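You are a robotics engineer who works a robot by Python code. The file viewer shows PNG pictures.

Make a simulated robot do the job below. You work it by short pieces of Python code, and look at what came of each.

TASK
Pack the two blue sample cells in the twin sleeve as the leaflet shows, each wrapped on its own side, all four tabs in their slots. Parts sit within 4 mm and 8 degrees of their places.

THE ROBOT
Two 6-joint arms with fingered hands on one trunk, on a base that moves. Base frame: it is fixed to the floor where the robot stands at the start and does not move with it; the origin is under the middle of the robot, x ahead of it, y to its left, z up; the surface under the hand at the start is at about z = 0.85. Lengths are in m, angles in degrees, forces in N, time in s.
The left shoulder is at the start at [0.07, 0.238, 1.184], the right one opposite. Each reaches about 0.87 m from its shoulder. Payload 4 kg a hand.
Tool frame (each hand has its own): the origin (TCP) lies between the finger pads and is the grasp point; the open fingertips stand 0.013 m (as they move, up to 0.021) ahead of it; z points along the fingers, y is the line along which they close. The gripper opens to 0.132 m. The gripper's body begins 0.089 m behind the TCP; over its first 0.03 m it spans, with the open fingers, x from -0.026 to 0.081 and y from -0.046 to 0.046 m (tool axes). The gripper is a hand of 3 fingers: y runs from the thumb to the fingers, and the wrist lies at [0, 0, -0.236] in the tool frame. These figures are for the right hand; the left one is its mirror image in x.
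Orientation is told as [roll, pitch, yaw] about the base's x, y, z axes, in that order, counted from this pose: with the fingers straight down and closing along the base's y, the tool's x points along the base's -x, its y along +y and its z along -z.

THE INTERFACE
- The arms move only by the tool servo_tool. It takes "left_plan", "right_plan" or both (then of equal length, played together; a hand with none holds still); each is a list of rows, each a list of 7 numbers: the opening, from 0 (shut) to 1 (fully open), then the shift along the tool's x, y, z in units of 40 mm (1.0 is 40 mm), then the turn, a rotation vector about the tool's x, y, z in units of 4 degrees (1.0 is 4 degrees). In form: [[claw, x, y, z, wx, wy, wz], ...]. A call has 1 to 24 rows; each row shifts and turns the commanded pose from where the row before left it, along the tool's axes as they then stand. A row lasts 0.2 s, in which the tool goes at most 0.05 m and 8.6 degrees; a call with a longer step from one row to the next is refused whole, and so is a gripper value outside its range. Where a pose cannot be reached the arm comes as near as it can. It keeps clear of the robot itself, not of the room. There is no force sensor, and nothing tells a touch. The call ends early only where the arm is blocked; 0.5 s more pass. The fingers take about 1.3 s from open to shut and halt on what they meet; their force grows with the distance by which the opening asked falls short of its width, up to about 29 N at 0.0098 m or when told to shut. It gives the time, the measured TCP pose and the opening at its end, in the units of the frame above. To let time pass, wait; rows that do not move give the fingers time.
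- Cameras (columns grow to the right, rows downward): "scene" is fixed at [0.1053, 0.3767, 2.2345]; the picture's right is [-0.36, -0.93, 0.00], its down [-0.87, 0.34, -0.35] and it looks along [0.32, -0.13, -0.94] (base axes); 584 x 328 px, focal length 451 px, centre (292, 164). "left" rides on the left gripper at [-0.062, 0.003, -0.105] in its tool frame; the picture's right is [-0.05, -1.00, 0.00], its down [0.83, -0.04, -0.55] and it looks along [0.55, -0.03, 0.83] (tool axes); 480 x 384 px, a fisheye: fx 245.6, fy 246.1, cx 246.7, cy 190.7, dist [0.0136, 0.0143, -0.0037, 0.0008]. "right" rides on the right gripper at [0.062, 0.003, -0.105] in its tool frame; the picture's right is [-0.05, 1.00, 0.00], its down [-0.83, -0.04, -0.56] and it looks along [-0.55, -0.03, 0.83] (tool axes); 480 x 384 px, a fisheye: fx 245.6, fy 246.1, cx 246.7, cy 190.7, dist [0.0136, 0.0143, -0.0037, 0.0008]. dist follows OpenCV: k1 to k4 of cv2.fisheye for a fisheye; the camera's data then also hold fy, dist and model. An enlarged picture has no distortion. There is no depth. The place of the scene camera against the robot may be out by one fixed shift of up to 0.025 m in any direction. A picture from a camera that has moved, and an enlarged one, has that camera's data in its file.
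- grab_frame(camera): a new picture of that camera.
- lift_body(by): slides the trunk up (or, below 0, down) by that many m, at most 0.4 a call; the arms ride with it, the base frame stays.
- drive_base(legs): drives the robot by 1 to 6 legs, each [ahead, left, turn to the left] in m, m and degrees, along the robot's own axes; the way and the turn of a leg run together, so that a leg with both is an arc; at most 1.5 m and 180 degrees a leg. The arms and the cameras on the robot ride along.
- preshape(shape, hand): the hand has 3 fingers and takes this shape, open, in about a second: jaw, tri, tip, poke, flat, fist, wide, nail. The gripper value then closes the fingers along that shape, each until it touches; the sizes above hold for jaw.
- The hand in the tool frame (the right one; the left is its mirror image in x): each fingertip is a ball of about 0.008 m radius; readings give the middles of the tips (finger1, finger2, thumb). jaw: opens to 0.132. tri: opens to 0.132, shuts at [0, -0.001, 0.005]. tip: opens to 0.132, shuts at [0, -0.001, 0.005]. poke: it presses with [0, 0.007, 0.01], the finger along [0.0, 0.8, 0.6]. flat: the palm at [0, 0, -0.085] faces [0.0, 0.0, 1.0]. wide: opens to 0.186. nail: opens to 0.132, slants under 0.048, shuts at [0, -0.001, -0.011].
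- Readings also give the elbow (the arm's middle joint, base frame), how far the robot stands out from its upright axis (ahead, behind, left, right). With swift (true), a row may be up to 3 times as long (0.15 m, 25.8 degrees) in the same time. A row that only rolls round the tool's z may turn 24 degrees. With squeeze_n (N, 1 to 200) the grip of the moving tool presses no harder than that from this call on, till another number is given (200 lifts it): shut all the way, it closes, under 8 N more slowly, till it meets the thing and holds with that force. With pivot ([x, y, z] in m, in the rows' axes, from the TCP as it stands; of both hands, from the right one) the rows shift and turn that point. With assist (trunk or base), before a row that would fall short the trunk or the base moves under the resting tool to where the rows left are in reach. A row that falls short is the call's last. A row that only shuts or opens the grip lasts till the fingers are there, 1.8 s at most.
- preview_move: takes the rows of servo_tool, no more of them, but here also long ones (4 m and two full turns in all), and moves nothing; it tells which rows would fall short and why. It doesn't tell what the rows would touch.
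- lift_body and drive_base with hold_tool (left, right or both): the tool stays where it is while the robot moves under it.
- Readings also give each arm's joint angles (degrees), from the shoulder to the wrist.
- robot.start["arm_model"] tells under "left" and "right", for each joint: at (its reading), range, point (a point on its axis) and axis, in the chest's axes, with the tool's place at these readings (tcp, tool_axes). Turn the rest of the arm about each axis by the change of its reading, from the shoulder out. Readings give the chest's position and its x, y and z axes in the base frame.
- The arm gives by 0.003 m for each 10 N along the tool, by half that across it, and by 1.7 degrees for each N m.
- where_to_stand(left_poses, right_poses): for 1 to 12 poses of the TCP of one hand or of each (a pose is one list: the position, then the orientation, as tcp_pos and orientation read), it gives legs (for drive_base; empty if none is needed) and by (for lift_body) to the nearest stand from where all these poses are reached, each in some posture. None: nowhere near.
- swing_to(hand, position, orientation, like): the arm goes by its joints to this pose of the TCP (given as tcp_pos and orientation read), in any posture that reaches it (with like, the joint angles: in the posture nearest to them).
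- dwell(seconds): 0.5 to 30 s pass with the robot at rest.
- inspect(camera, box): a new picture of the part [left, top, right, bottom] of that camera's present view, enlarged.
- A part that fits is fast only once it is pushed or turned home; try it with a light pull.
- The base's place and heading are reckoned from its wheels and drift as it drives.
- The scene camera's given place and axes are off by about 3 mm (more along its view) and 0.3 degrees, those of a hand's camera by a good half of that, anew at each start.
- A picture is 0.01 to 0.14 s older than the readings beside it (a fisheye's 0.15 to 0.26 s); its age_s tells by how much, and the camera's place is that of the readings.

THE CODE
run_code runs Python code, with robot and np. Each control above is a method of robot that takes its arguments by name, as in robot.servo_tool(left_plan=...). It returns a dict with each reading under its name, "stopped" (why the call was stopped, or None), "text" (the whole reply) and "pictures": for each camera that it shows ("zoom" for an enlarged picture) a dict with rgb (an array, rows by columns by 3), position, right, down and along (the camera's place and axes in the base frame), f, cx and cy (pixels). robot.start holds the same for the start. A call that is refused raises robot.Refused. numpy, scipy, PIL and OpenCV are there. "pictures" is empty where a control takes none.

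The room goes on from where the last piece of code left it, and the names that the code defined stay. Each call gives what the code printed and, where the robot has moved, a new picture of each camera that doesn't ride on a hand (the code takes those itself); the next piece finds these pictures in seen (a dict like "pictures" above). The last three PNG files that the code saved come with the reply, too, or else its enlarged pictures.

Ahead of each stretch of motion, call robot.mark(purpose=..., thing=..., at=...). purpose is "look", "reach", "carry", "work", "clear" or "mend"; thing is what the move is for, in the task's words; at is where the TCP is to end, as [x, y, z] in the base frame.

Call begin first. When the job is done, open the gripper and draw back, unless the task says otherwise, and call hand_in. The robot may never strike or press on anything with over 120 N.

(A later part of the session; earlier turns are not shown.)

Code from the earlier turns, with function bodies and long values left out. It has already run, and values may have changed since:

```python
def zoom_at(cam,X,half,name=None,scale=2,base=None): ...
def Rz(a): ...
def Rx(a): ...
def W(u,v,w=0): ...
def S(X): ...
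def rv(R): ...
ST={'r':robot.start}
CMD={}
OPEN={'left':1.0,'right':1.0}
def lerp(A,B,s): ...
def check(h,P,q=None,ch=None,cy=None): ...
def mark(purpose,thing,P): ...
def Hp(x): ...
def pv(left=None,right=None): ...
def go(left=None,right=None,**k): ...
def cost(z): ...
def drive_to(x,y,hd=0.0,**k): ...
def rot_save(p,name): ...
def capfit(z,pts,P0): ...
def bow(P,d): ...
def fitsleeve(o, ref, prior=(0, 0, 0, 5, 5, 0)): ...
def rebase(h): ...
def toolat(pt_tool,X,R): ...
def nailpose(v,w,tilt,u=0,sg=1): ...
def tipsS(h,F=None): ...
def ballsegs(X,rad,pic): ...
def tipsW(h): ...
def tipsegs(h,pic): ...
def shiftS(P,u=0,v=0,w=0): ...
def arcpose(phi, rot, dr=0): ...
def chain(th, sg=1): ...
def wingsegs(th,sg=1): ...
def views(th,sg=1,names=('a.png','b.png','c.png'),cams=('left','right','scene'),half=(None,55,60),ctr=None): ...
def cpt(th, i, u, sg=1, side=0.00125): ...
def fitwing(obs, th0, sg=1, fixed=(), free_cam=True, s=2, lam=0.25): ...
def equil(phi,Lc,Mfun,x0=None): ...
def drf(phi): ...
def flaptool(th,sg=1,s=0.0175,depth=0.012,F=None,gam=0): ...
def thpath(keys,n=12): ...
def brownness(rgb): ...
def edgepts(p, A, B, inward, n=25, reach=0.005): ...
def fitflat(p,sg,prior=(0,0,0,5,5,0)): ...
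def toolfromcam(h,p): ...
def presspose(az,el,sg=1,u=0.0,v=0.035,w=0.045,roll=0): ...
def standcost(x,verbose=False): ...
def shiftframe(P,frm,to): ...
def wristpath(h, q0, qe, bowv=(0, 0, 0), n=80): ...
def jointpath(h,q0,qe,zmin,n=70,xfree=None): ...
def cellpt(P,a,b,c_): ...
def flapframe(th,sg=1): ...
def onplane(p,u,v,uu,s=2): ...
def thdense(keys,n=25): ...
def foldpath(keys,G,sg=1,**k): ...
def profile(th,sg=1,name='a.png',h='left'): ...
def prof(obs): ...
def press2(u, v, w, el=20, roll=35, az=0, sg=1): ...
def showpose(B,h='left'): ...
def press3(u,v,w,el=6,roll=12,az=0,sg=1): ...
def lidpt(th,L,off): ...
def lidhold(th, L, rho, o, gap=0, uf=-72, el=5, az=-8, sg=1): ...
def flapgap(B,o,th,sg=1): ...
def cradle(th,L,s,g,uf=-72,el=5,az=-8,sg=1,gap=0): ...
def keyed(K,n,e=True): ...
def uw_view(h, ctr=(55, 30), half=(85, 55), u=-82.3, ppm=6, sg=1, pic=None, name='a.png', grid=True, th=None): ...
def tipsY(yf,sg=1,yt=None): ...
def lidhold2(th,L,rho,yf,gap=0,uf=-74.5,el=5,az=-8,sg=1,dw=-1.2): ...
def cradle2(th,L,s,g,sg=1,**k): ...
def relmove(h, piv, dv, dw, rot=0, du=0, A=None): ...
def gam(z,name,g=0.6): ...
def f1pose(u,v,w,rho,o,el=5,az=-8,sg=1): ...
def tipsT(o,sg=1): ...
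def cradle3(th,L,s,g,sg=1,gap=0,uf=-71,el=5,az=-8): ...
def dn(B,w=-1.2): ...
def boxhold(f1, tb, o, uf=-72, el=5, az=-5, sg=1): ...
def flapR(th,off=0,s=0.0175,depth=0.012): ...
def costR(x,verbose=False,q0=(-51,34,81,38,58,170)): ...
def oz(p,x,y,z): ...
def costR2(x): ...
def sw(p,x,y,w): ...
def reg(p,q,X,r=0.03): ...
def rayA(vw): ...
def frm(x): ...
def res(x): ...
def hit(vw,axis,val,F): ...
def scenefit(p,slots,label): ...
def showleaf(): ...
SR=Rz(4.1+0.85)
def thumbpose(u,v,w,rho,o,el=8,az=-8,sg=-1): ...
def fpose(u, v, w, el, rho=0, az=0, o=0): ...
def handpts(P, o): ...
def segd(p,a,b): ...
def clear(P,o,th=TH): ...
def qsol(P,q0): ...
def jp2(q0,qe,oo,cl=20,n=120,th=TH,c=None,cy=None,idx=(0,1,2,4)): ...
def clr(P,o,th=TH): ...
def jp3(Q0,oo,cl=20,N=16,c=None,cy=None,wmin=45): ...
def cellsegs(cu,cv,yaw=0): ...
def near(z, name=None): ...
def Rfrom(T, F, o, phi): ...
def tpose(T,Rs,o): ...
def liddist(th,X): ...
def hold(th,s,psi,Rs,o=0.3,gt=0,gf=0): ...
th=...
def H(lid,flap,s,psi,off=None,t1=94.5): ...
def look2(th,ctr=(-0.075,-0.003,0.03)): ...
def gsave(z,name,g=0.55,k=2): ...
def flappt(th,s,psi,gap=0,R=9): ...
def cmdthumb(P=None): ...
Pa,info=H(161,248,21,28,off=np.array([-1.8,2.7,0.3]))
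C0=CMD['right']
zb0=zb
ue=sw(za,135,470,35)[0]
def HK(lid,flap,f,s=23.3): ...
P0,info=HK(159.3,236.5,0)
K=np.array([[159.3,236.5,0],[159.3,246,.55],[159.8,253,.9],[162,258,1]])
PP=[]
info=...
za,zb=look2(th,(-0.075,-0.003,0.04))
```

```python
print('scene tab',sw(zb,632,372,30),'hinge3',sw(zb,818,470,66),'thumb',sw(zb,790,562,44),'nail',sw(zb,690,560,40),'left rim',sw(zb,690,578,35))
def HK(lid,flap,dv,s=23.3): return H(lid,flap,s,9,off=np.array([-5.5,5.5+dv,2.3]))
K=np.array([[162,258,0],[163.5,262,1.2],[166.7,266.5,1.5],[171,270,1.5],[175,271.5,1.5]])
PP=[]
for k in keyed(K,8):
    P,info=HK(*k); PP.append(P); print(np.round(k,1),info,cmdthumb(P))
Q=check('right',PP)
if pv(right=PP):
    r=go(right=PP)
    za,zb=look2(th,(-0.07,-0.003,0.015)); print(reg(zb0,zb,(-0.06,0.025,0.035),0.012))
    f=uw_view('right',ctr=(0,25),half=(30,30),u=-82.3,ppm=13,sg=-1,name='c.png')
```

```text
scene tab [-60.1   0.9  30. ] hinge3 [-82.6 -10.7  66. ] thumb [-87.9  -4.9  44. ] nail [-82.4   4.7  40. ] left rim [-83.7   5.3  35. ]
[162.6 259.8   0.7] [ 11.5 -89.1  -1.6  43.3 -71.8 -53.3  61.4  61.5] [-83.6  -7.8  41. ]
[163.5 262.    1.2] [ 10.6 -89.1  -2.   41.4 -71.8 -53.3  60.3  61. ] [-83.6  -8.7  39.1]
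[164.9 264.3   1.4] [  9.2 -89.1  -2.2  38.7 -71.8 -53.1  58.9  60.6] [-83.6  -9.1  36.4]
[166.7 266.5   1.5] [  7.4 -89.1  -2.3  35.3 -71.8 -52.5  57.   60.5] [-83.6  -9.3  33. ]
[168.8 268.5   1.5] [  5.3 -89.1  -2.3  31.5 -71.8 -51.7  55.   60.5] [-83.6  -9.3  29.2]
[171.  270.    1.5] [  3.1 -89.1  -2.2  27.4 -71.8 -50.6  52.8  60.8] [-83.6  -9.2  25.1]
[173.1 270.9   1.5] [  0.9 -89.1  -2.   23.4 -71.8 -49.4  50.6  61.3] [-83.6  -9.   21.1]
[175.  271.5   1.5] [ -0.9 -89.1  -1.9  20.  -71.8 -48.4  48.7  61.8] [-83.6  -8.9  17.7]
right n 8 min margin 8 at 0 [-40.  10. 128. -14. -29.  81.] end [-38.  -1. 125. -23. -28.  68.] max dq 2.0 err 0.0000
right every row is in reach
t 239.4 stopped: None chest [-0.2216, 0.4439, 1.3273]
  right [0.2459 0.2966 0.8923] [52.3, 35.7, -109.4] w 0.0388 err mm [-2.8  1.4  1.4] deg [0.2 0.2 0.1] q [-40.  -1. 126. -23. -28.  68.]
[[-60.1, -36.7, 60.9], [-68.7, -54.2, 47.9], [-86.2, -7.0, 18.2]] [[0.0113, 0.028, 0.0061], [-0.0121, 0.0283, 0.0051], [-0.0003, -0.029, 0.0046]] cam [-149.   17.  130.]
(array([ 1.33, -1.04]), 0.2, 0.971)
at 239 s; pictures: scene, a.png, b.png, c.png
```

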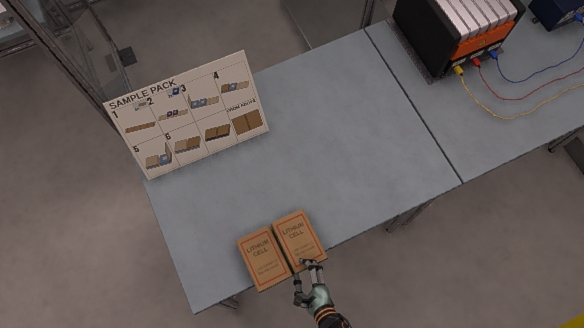

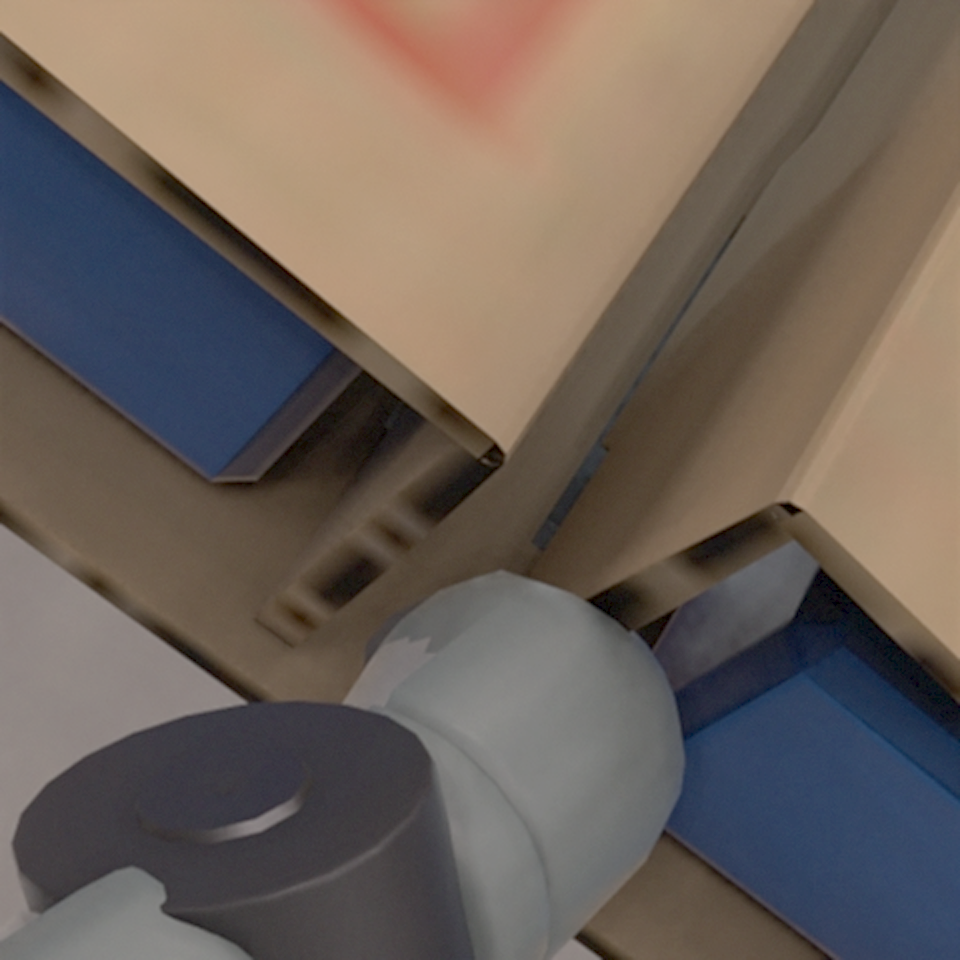

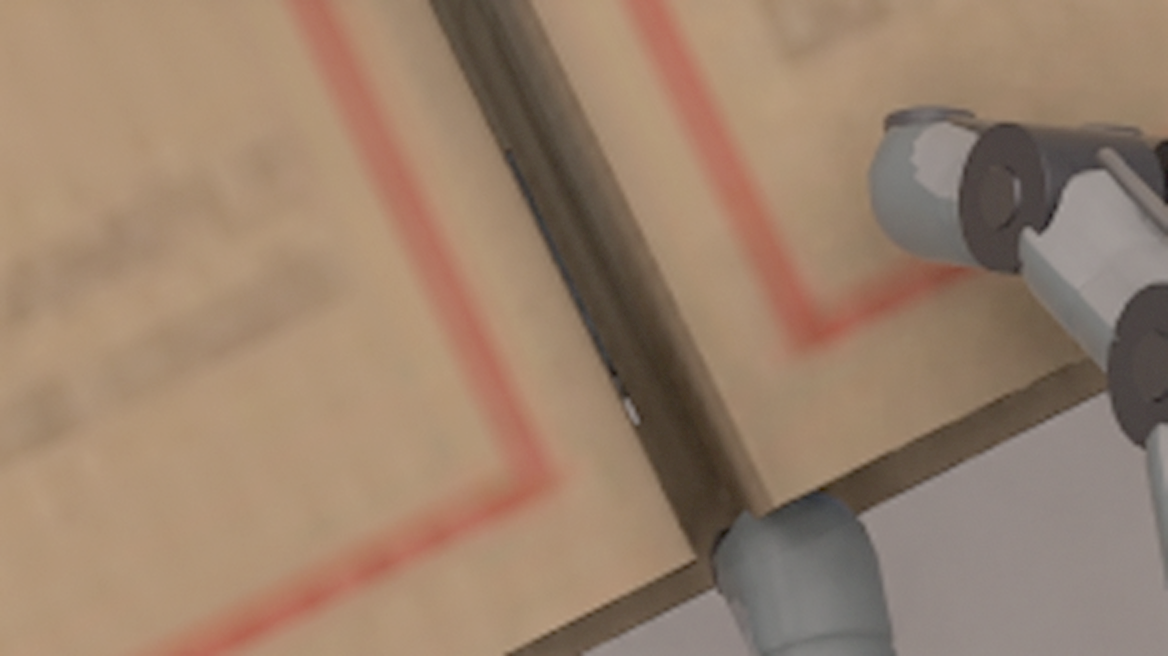

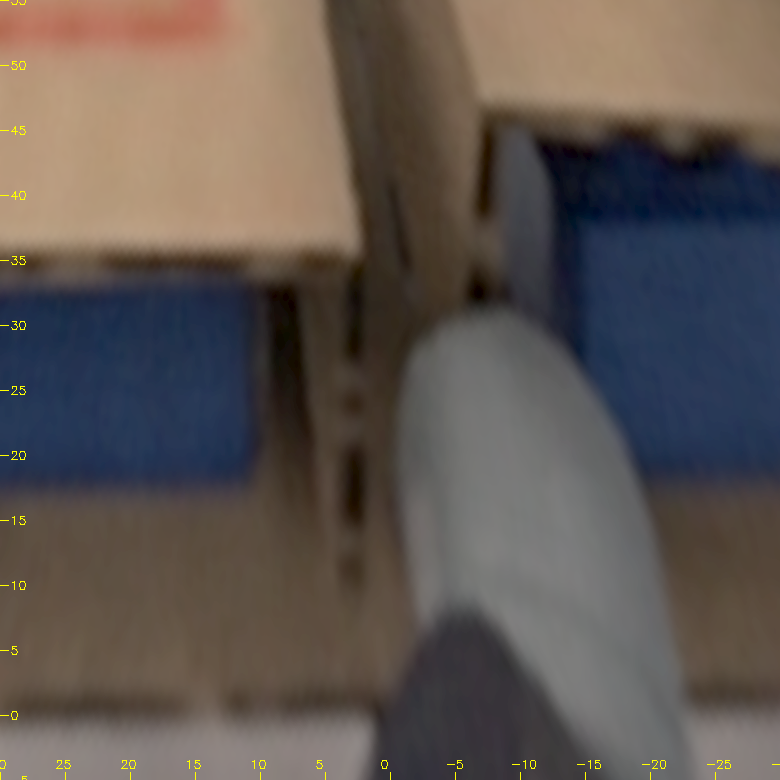

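```python
s0=sw(za,533,541,0); s1=sw(za,744,216,0); print('slot left edge',s0,s1)
du=s0[0]+62.1
print('tab',onplane(za,603,445,(-59.5+du)/1000),'left corner',onplane(za,493,457,(-82.3+du)/1000),'right corner',onplane(za,789,510,(-82.3+du)/1000),'left flap end',onplane(za,280,630,(-79.3+du)/1000))
z1_=zoom_at('right',W(-0.055,-0.007,0.0),22); gsave(z1_,'a.png',0.45)
z2_=zoom_at('right',W(0.045,-0.007,0.0),22); gsave(z2_,'b.png',0.45)
```

```text
slot left edge [-61.   -7.6   0. ] [-27.5  -7.4   0. ]
tab [-58.4     -6.232    9.2637] left corner [-81.2      2.3419  33.2948] right corner [-81.2     -8.1594  45.1514] left flap end [-78.2      2.0865   1.316 ]
at 239 s; pictures: a.png, b.png
```

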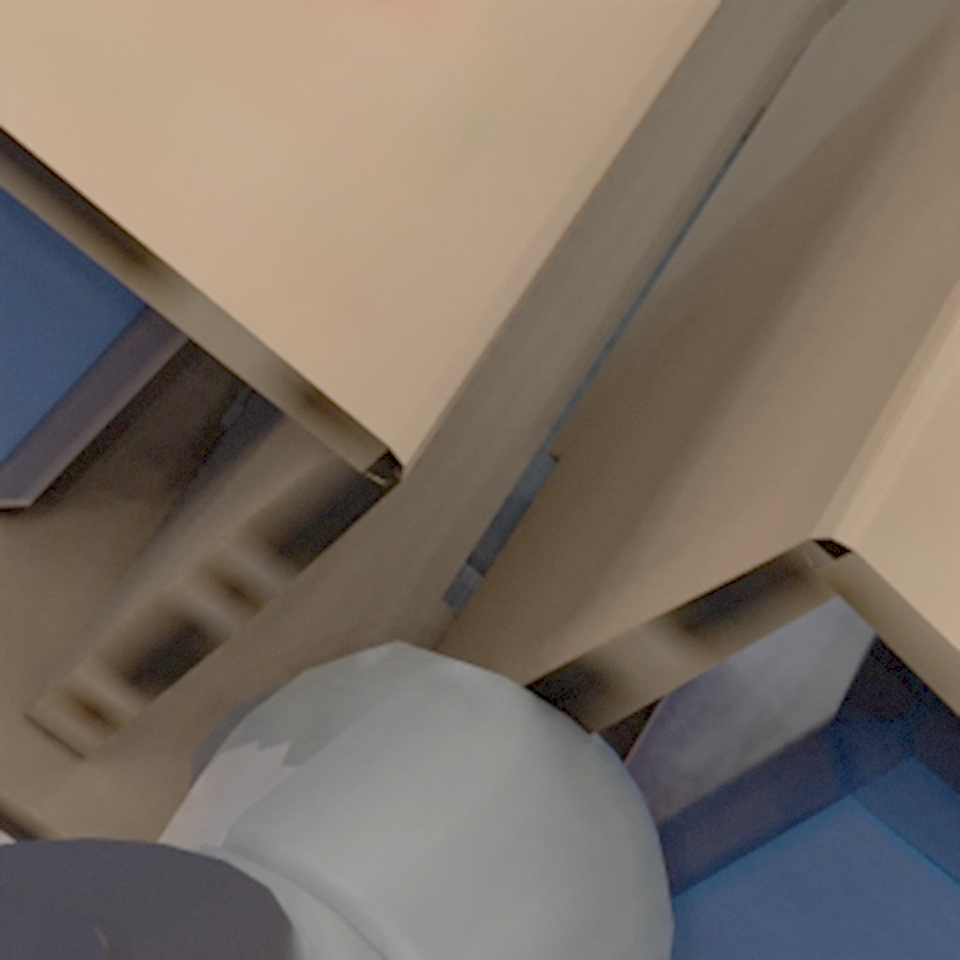

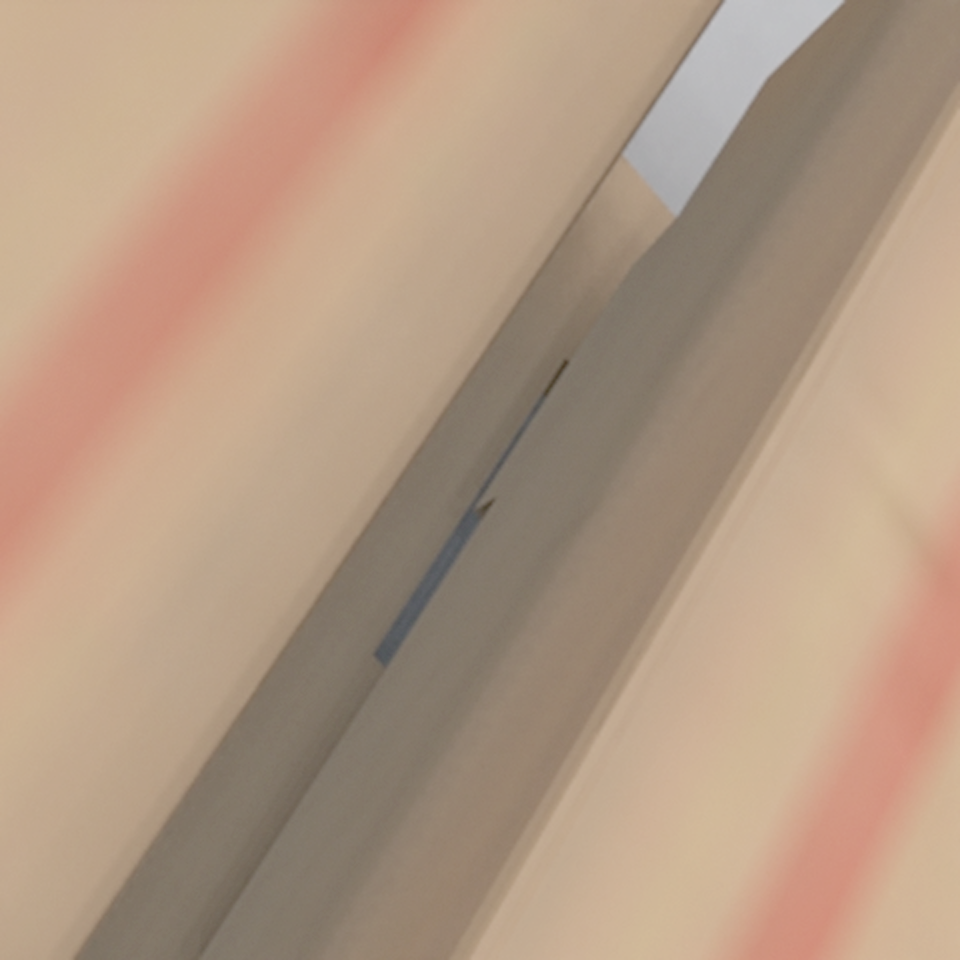

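```python
piv=(-112.5,33.5); C0=CMD['right']
PP=[relmove('right',piv,-0.5*s,0,rot=-3.9*s,A=C0) for s in (0.3,0.7,1.0)]
print([cmdthumb(P).tolist() for P in PP])
Q=check('right',PP)
if pv(right=PP):
    r=go(right=PP)
    za,zb=look2(th,(-0.07,-0.003,0.015)); print(reg(zb0,zb,(-0.06,0.025,0.035),0.012))
    z1_=zoom_at('right',W(-0.055,-0.007,0.0),22); gsave(z1_,'b.png',0.45)
    z2_=zoom_at('right',W(0.045,-0.007,0.0),22); gsave(z2_,'c.png',0.45)
```

```text
[[-83.6, -9.4, 15.6], [-83.6, -10.1, 12.8], [-83.6, -10.7, 10.7]]
right n 3 min margin 6 at 2 [-38.  -3. 123. -27. -28.  67.] end [-38.  -3. 123. -27. -28.  67.] max dq 2.0 err 0.0000
right every row is in reach
t 240.7 stopped: None chest [-0.2208, 0.4436, 1.3274]
  right [0.246  0.2961 0.8865] [54.3, 32.2, -108.3] w 0.04 err mm [-2.7  1.3  1.3] deg [0.2 0.1 0. ] q [-39.  -4. 124. -27. -27.  66.]
[[-60.1, -35.8, 55.8], [-68.7, -54.1, 44.0], [-86.1, -8.9, 11.1]] [[0.0113, 0.028, 0.0061], [-0.0121, 0.0283, 0.0051], [-0.0003, -0.029, 0.0046]] cam [-149.   23.  120.]
(array([ 1.34, -1.  ]), 0.19, 0.965)
at 241 s; pictures: scene, a.png, b.png, c.png
```

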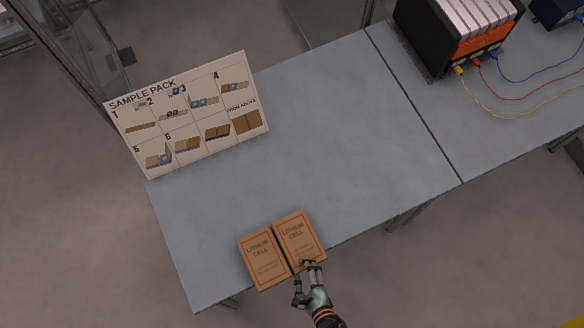

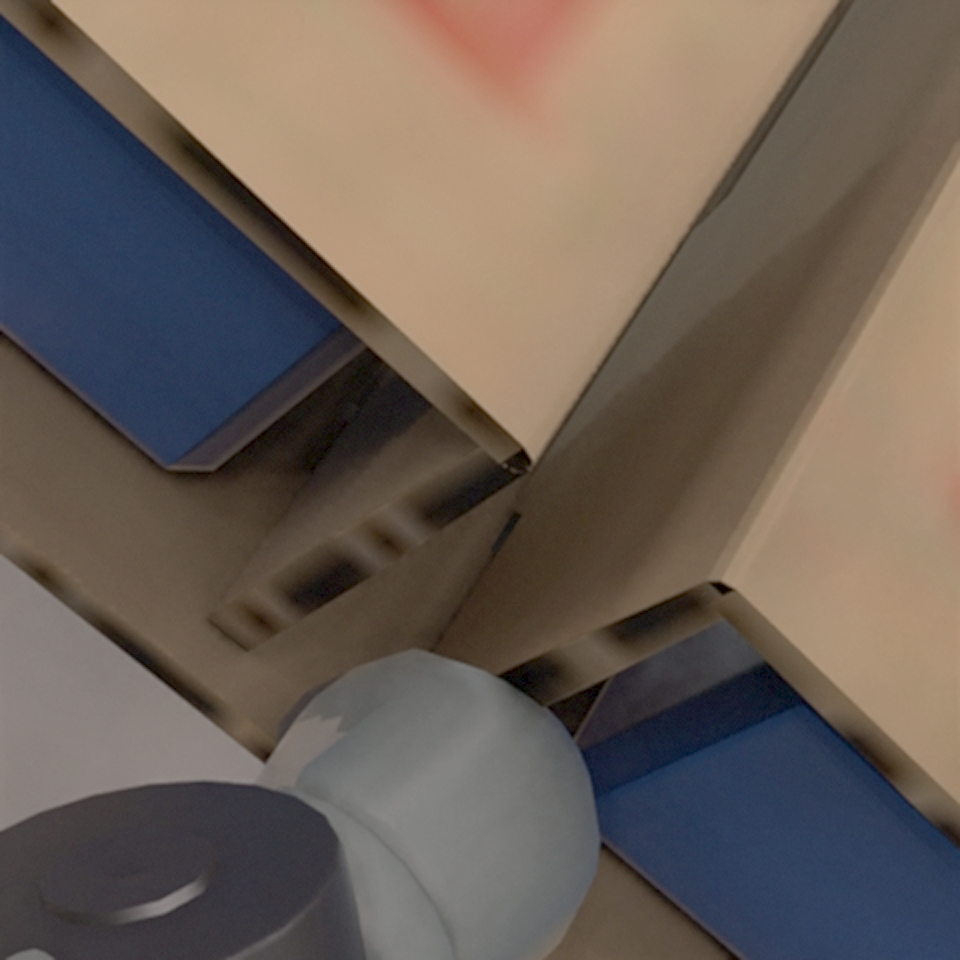

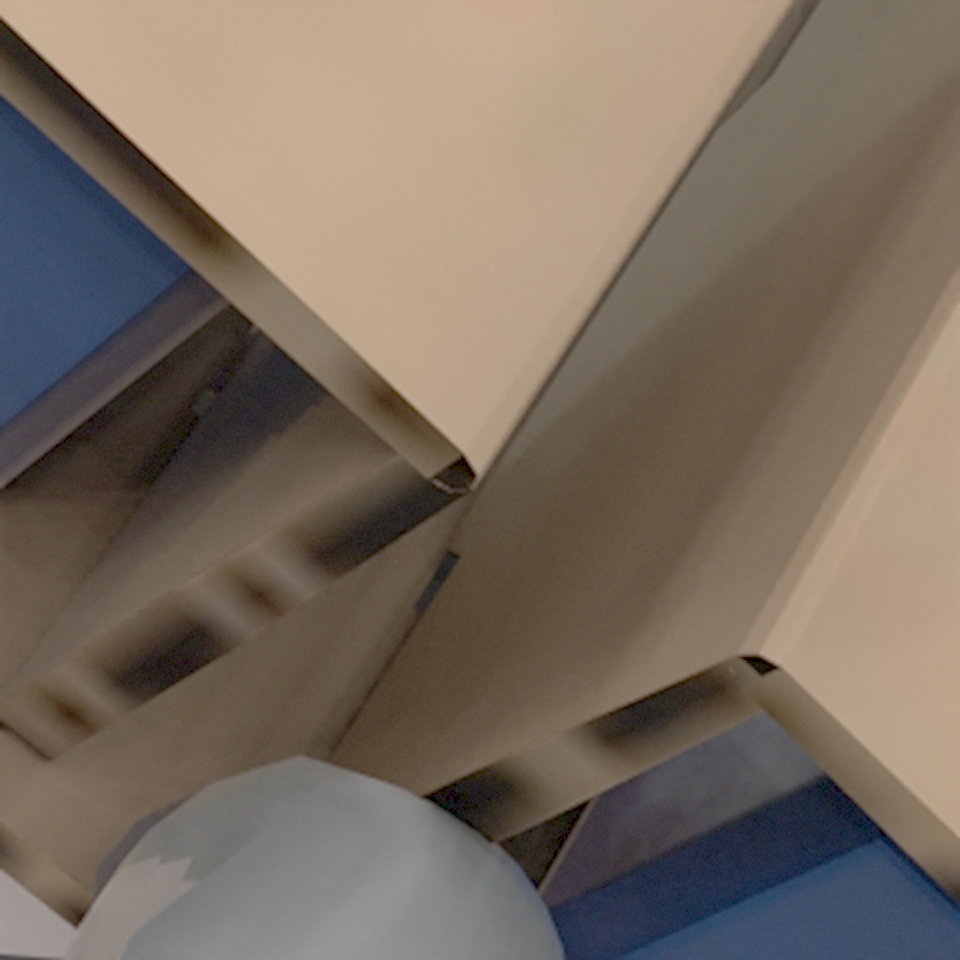

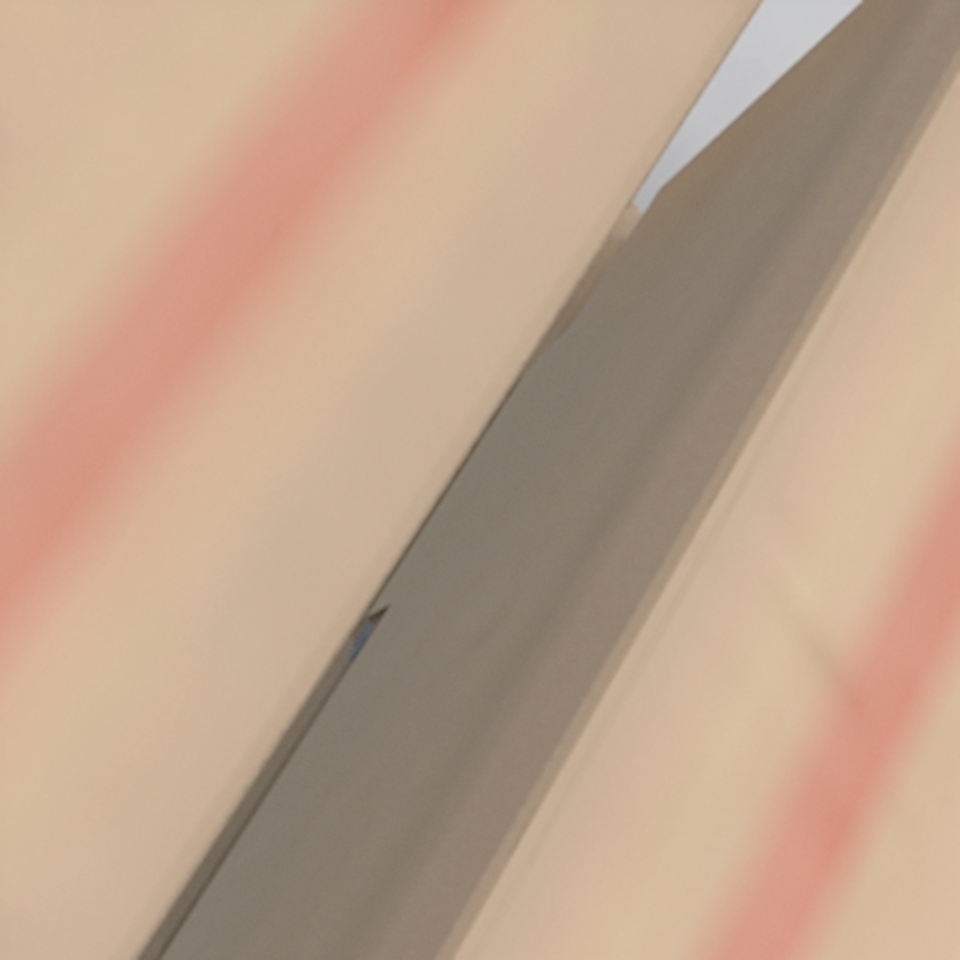

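```python
lc=sw(z1_,452,477,33.3); print('left corner',lc); du=lc[0]+82.3
s0=sw(z1_,414,606,0); s1=sw(z1_,448,552,0); print('slot left edge',s0,s1)
print('tab',onplane(z1_,450,550,(-59.5+du)/1000),onplane(z1_,460,556,(-61.2+du)/1000),'right corner',onplane(z1_,757,665,(-82.3+du)/1000),'left flap end',onplane(z1_,25,742,(-79.3+du)/1000))
print('edge at thumb',onplane(z1_,425,795,(-80.6+du)/1000),onplane(z1_,497,841,(-80.6+du)/1000))
gsave(zb,'a.png',0.5)
print(ST['r']['right_grip_width'])
f=uw_view('right',ctr=(0,22),half=(25,28),u=-81+du,ppm=16,sg=-1,name='c.png')
```

```text
left corner [-82.1   2.7  33.3]
slot left edge [-62.3  -6.8   0. ] [-59.1  -6.7   0. ]
tab [-59.3     -6.623    0.5094] [-61.      -6.4901   2.9088] right corner [-82.1     -7.2311  36.7801] left flap end [-79.1      2.516    0.3474]
edge at thumb [-80.4     -6.4225  17.0511] [-80.4     -9.2079  17.8388]
0.04
at 241 s; pictures: a.png, c.png
```

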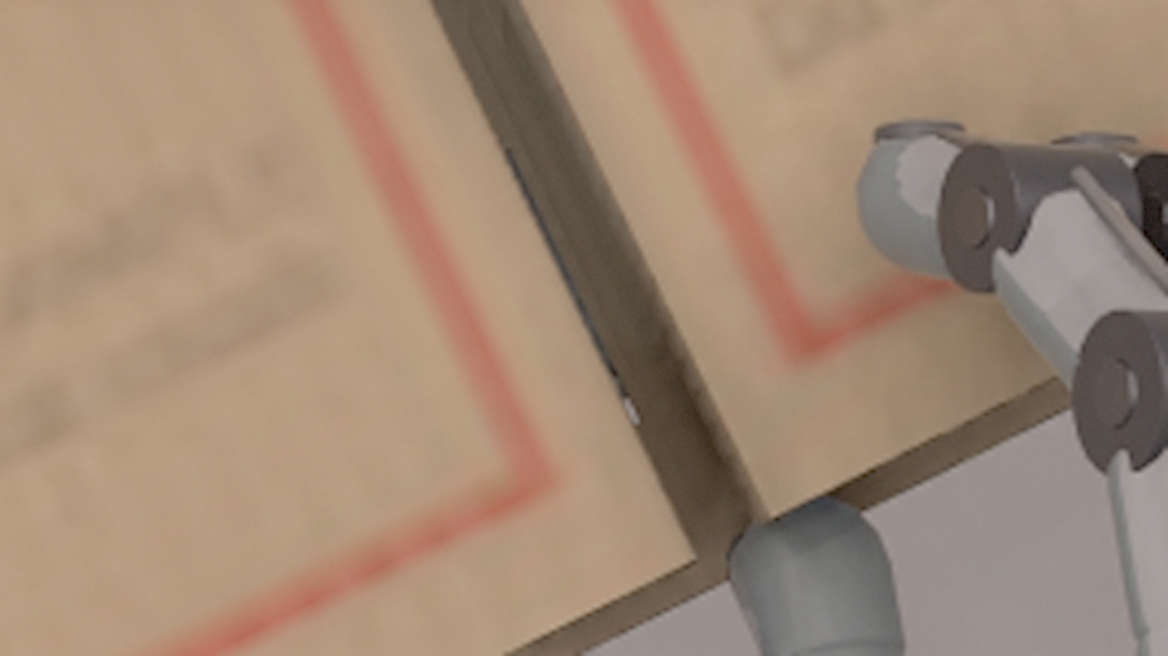

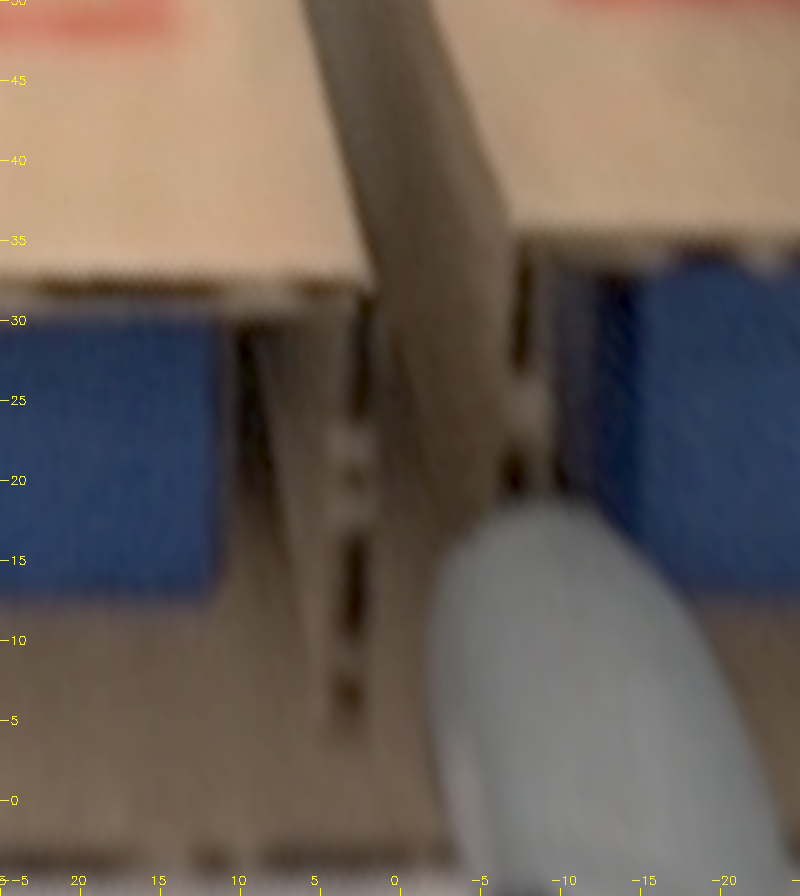

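```python
C0=CMD['right']
PP=[relmove('right',piv,dv,0,rot=a,du=du_,A=C0) for dv,a,du_ in [(-0.9,0,0.4),(-1.4,-0.1,0.5),(-1.4,-0.9,0.5),(-1.2,-1.7,0.5)]]
print([cmdthumb(P).tolist() for P in PP])
Q=check('right',PP)
if pv(right=PP):
    r=go(right=PP)
    za,zb=look2(th,(-0.07,-0.003,0.015)); print(reg(zb0,zb,(-0.06,0.025,0.035),0.012))
    z1_=zoom_at('right',W(-0.055,-0.007,0.0),22); gsave(z1_,'b.png',0.45)
    f=uw_view('right',ctr=(0,22),half=(25,28),u=-81+du,ppm=16,sg=-1,name='c.png')
```

```text
[[-83.2, -11.6, 10.7], [-83.1, -12.1, 10.5], [-83.1, -12.5, 9.1], [-83.1, -12.6, 7.7]]
right n 4 min margin 6 at 3 [-38.  -4. 123. -30. -28.  66.] end [-38.  -4. 123. -30. -28.  66.] max dq 1.0 err 0.0000
right every row is in reach
t 241.9 stopped: None chest [-0.2218, 0.4441, 1.3273]
  right [0.2465 0.2962 0.8844] [54.8, 30.6, -107.7] w 0.0371 err mm [-2.8  2.6  1.7] deg [0.3 0.3 0.4] q [-39.  -4. 124. -28. -28.  65.]
[[-59.5, -34.9, 53.8], [-68.0, -53.7, 42.6], [-84.9, -9.5, 9.6]] [[0.0113, 0.028, 0.0061], [-0.0121, 0.0283, 0.0051], [0.0006, -0.028, 0.0049]] cam [-149.   24.  119.]
(array([ 1.9 , -2.03]), 0.74, 0.967)
at 242 s; pictures: scene, a.png, b.png, c.png
```

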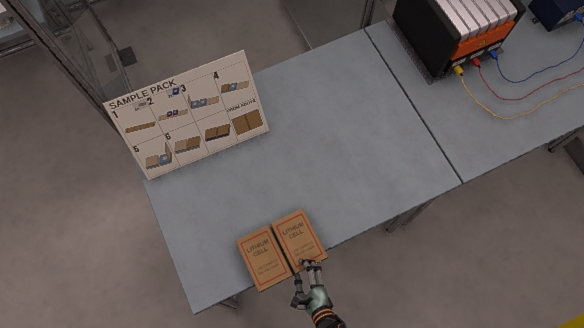

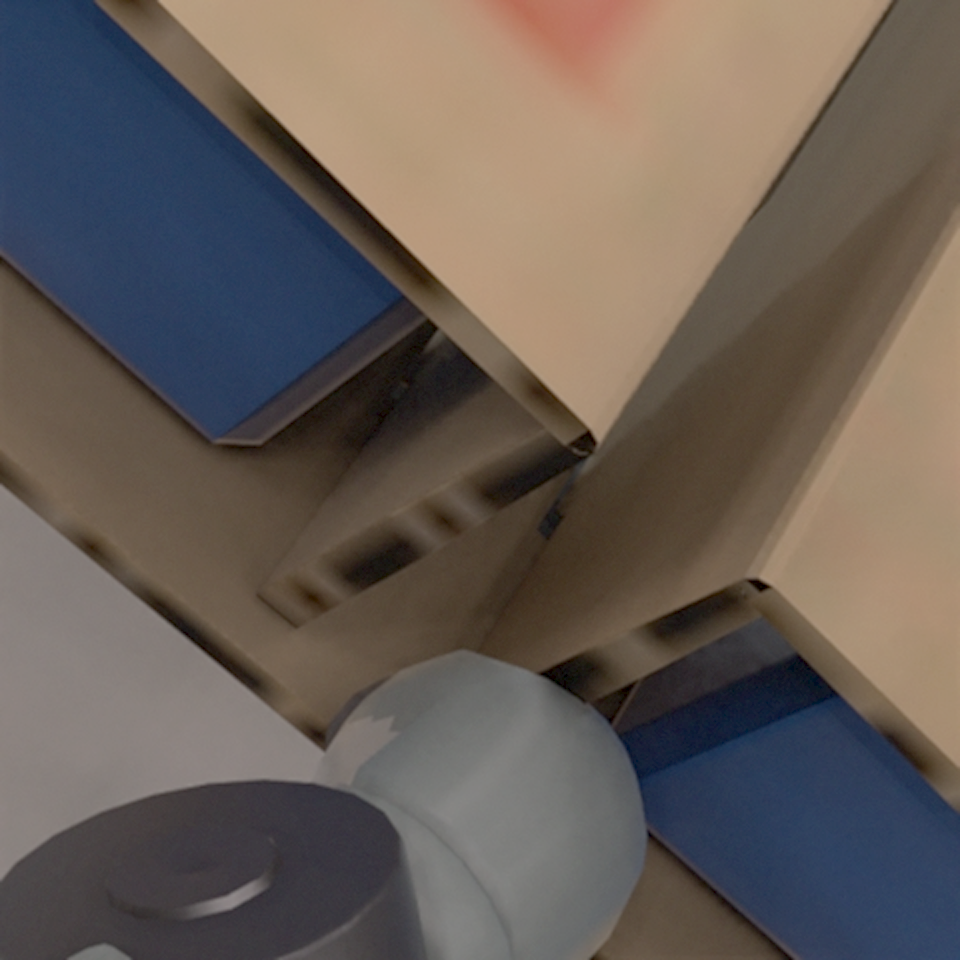

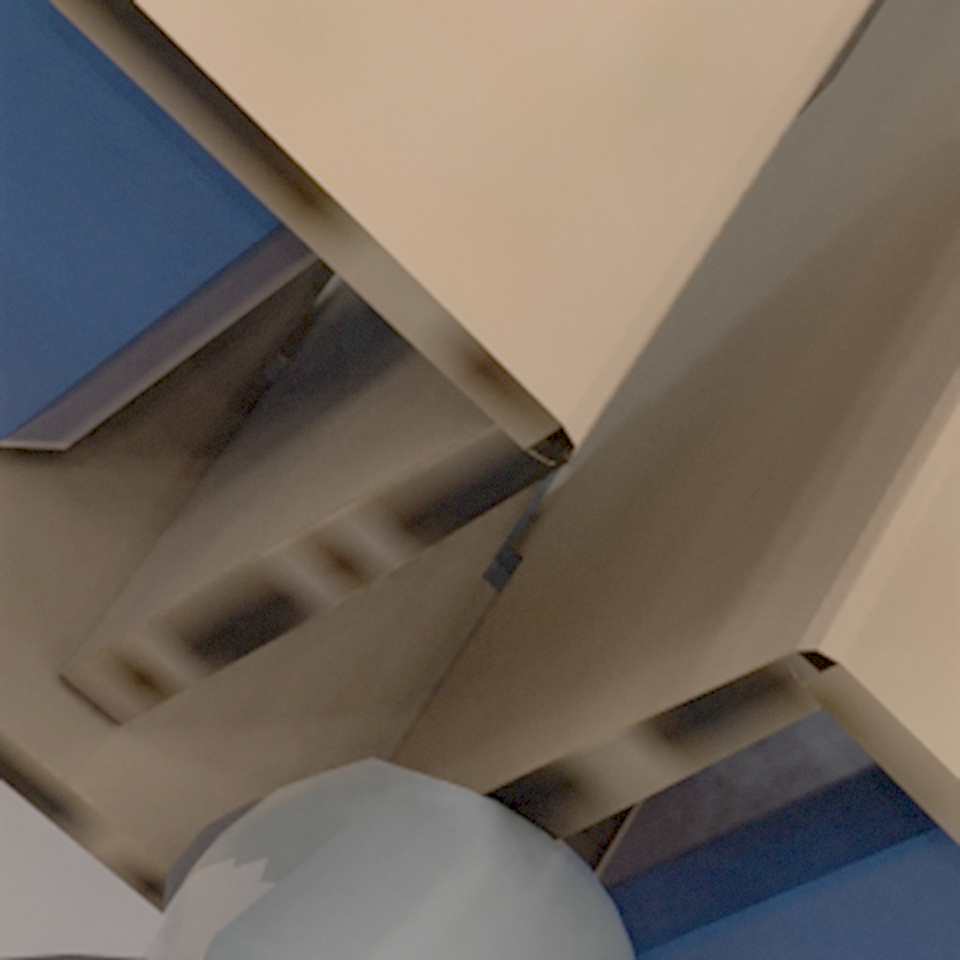

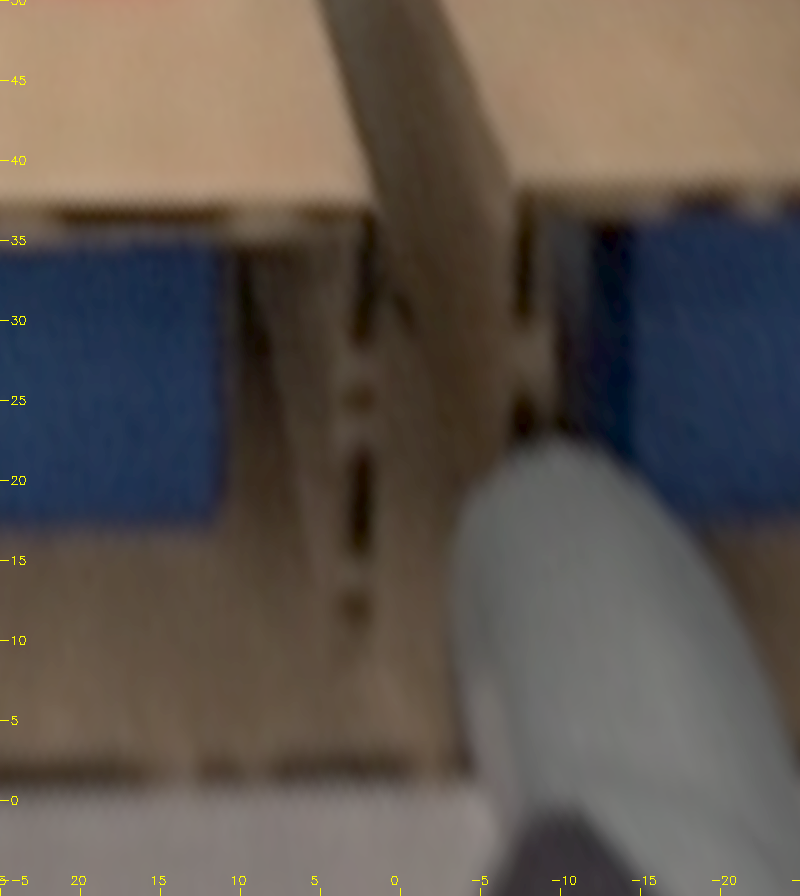

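```python
C0=CMD['right']; Fp=C0[0]+C0[1]@tipsT(0.3,-1)[1]
def about(A,cpt_,dR,d): dR=SR@dR@SR.T; return cpt_+dR@(A[0]-cpt_)+SR@np.array(d)/1000,dR@A[1]
PP=[about(C0,Fp,Rz(a)@Rx(b),(0,0,w)) for a,b,w in [(1.5,0.6,-0.8),(4,1.5,-1.6),(6,2.5,-2.4),(6.5,3,-3.0)]]; PP.append(PP[-1])
print([cmdthumb(P).tolist() for P in PP])
Q=check('right',PP)
if pv(right=PP):
    mark('work','right lid, tabs into the slots',PP[-1]); r=go(right=PP)
    za,zb=look2(th,(-0.07,-0.003,0.015)); print(reg(zb0,zb,(-0.06,0.025,0.035),0.012))
    z1_=zoom_at('right',W(-0.055,-0.007,0.0),22); gsave(z1_,'b.png',0.45)
    f=uw_view('right',ctr=(0,22),half=(25,28),u=-81+du,ppm=16,sg=-1,name='c.png')
```

```text
[[-84.3, -12.7, 7.3], [-86.2, -13.1, 7.2], [-87.7, -13.3, 7.2], [-88.1, -13.2, 7.0], [-88.1, -13.2, 7.0]]
right n 5 min margin 8 at 0 [-38.  -1. 123. -27. -27.  66.] end [-39.   6. 123. -18. -25.  65.] max dq 4.0 err 0.0000
right every row is in reach
t 243.1 stopped: None chest [-0.221, 0.4429, 1.3275]
  right [0.2462 0.2934 0.8834] [54.7, 33.2, -101.8] w 0.04 err mm [-0.2  0.9  2.3] deg [-0.2 -0.7 -0.2] q [-40.   5. 124. -19. -24.  65.]
[[-59.5, -36.6, 52.8], [-66.2, -55.6, 41.7], [-88.4, -11.8, 8.6]] [[0.0113, 0.028, 0.0061], [-0.0116, 0.0289, 0.0043], [0.0, -0.0292, 0.0039]] cam [-155.    9.  119.]
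(array([ 1.83, -1.97]), 0.61, 0.964)
at 243 s; pictures: scene, a.png, b.png, c.png
```

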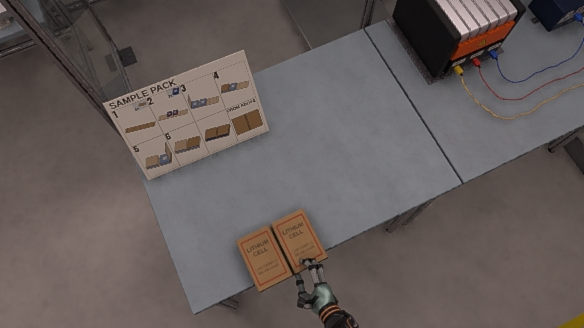

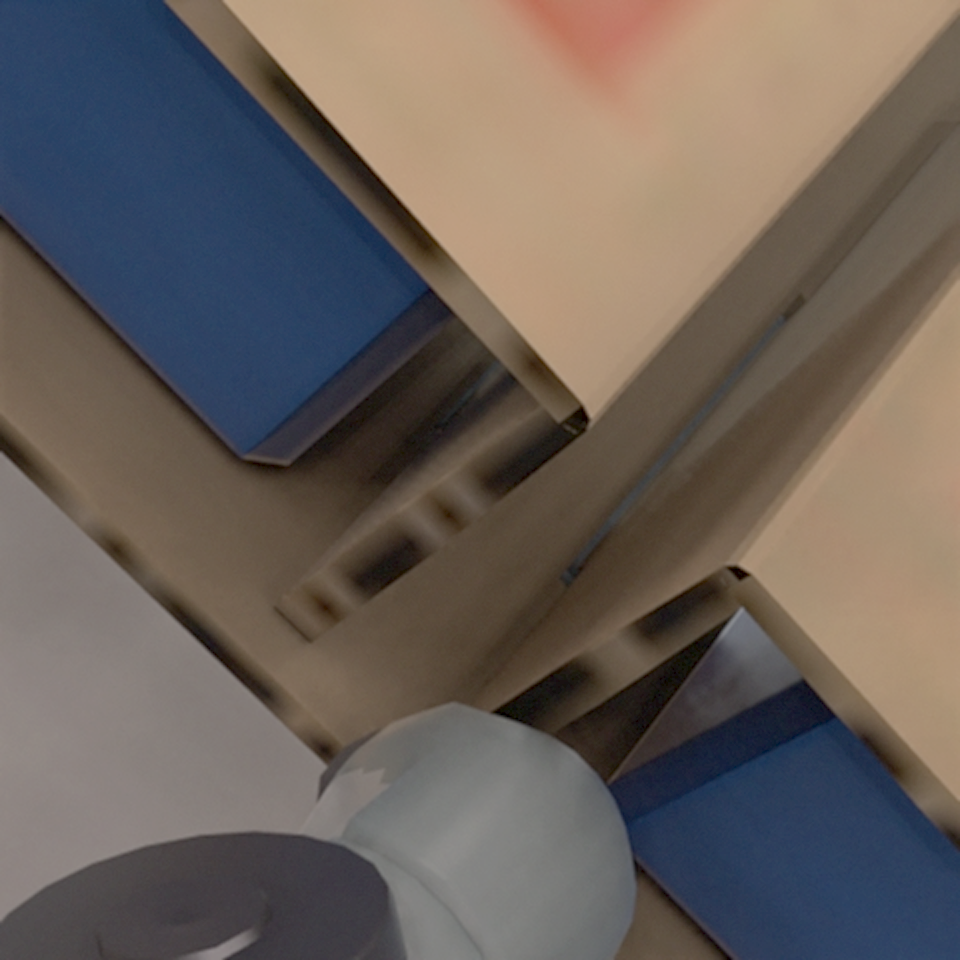

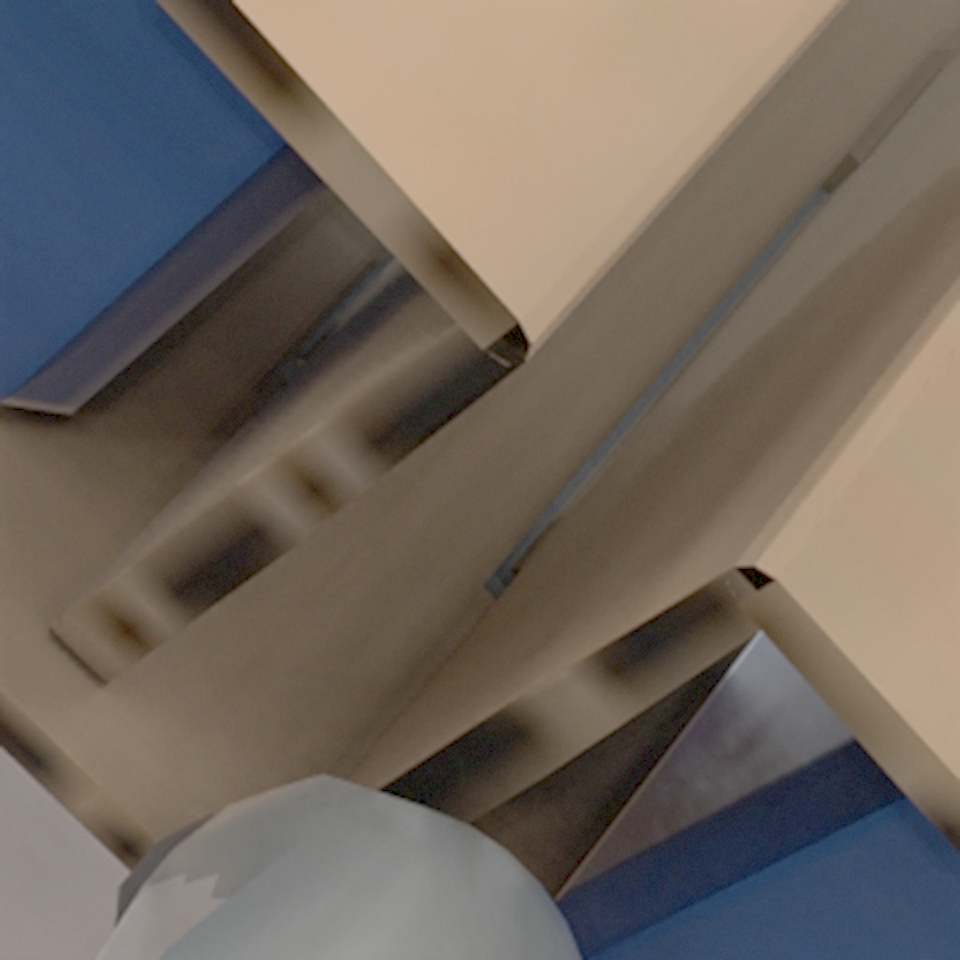

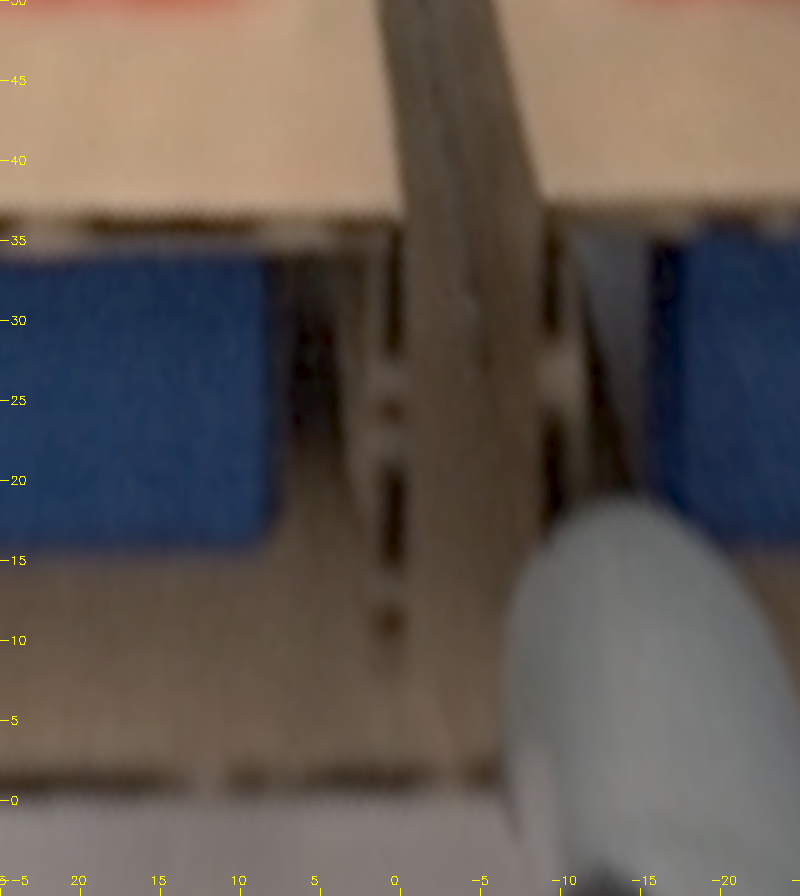

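```python
C0=CMD['right']
r=go(right=[shiftS(C0,w=-1.2),shiftS(C0,w=-2.2),shiftS(C0,w=-2.2)])
f=uw_view('right',ctr=(0,22),half=(25,28),u=-81+du,ppm=16,sg=-1,name='a.png'); print(np.round(tipsS('right'),1).tolist())
r=go(right=[shiftS(C0,w=0),shiftS(C0,w=2.2),shiftS(C0,w=3.4)])
f=uw_view('right',ctr=(0,22),half=(25,28),u=-81+du,ppm=16,sg=-1,name='c.png'); print(np.round(tipsS('right'),1).tolist(),ST['r']['right_fingertips'])
z1_=zoom_at('right',W(-0.055,-0.007,0.0),22); gsave(z1_,'b.png',0.45)
```

```text
t 244.1 stopped: None chest [-0.2214, 0.4429, 1.3275]
  right [0.2448 0.2938 0.8835] [54.9, 33.3, -101.7] w 0.0402 err mm [-1.6  1.3  4.6] deg [-0.1 -0.9 -0.2] q [-40.   5. 123. -20. -24.  65.]
[[-60.9, -36.1, 52.9], [-67.1, -55.7, 42.8], [-89.7, -11.3, 8.7]]
t 245.2 stopped: None chest [-0.2196, 0.443, 1.3269]
  right [0.2464 0.2936 0.8868] [54.2, 33.2, -102.0] w 0.0381 err mm [-0.   1.1  2.3] deg [-0.1 -0.3 -0.1] q [-40.   6. 124. -19. -25.  65.]
[[-59.1, -36.5, 56.0], [-66.7, -54.1, 42.1], [-88.4, -11.6, 12.1]] [[0.0113, 0.028, 0.0061], [-0.0123, 0.0258, 0.0051], [0.0, -0.0292, 0.0039]]
at 245 s; pictures: scene, a.png, c.png, b.png
```

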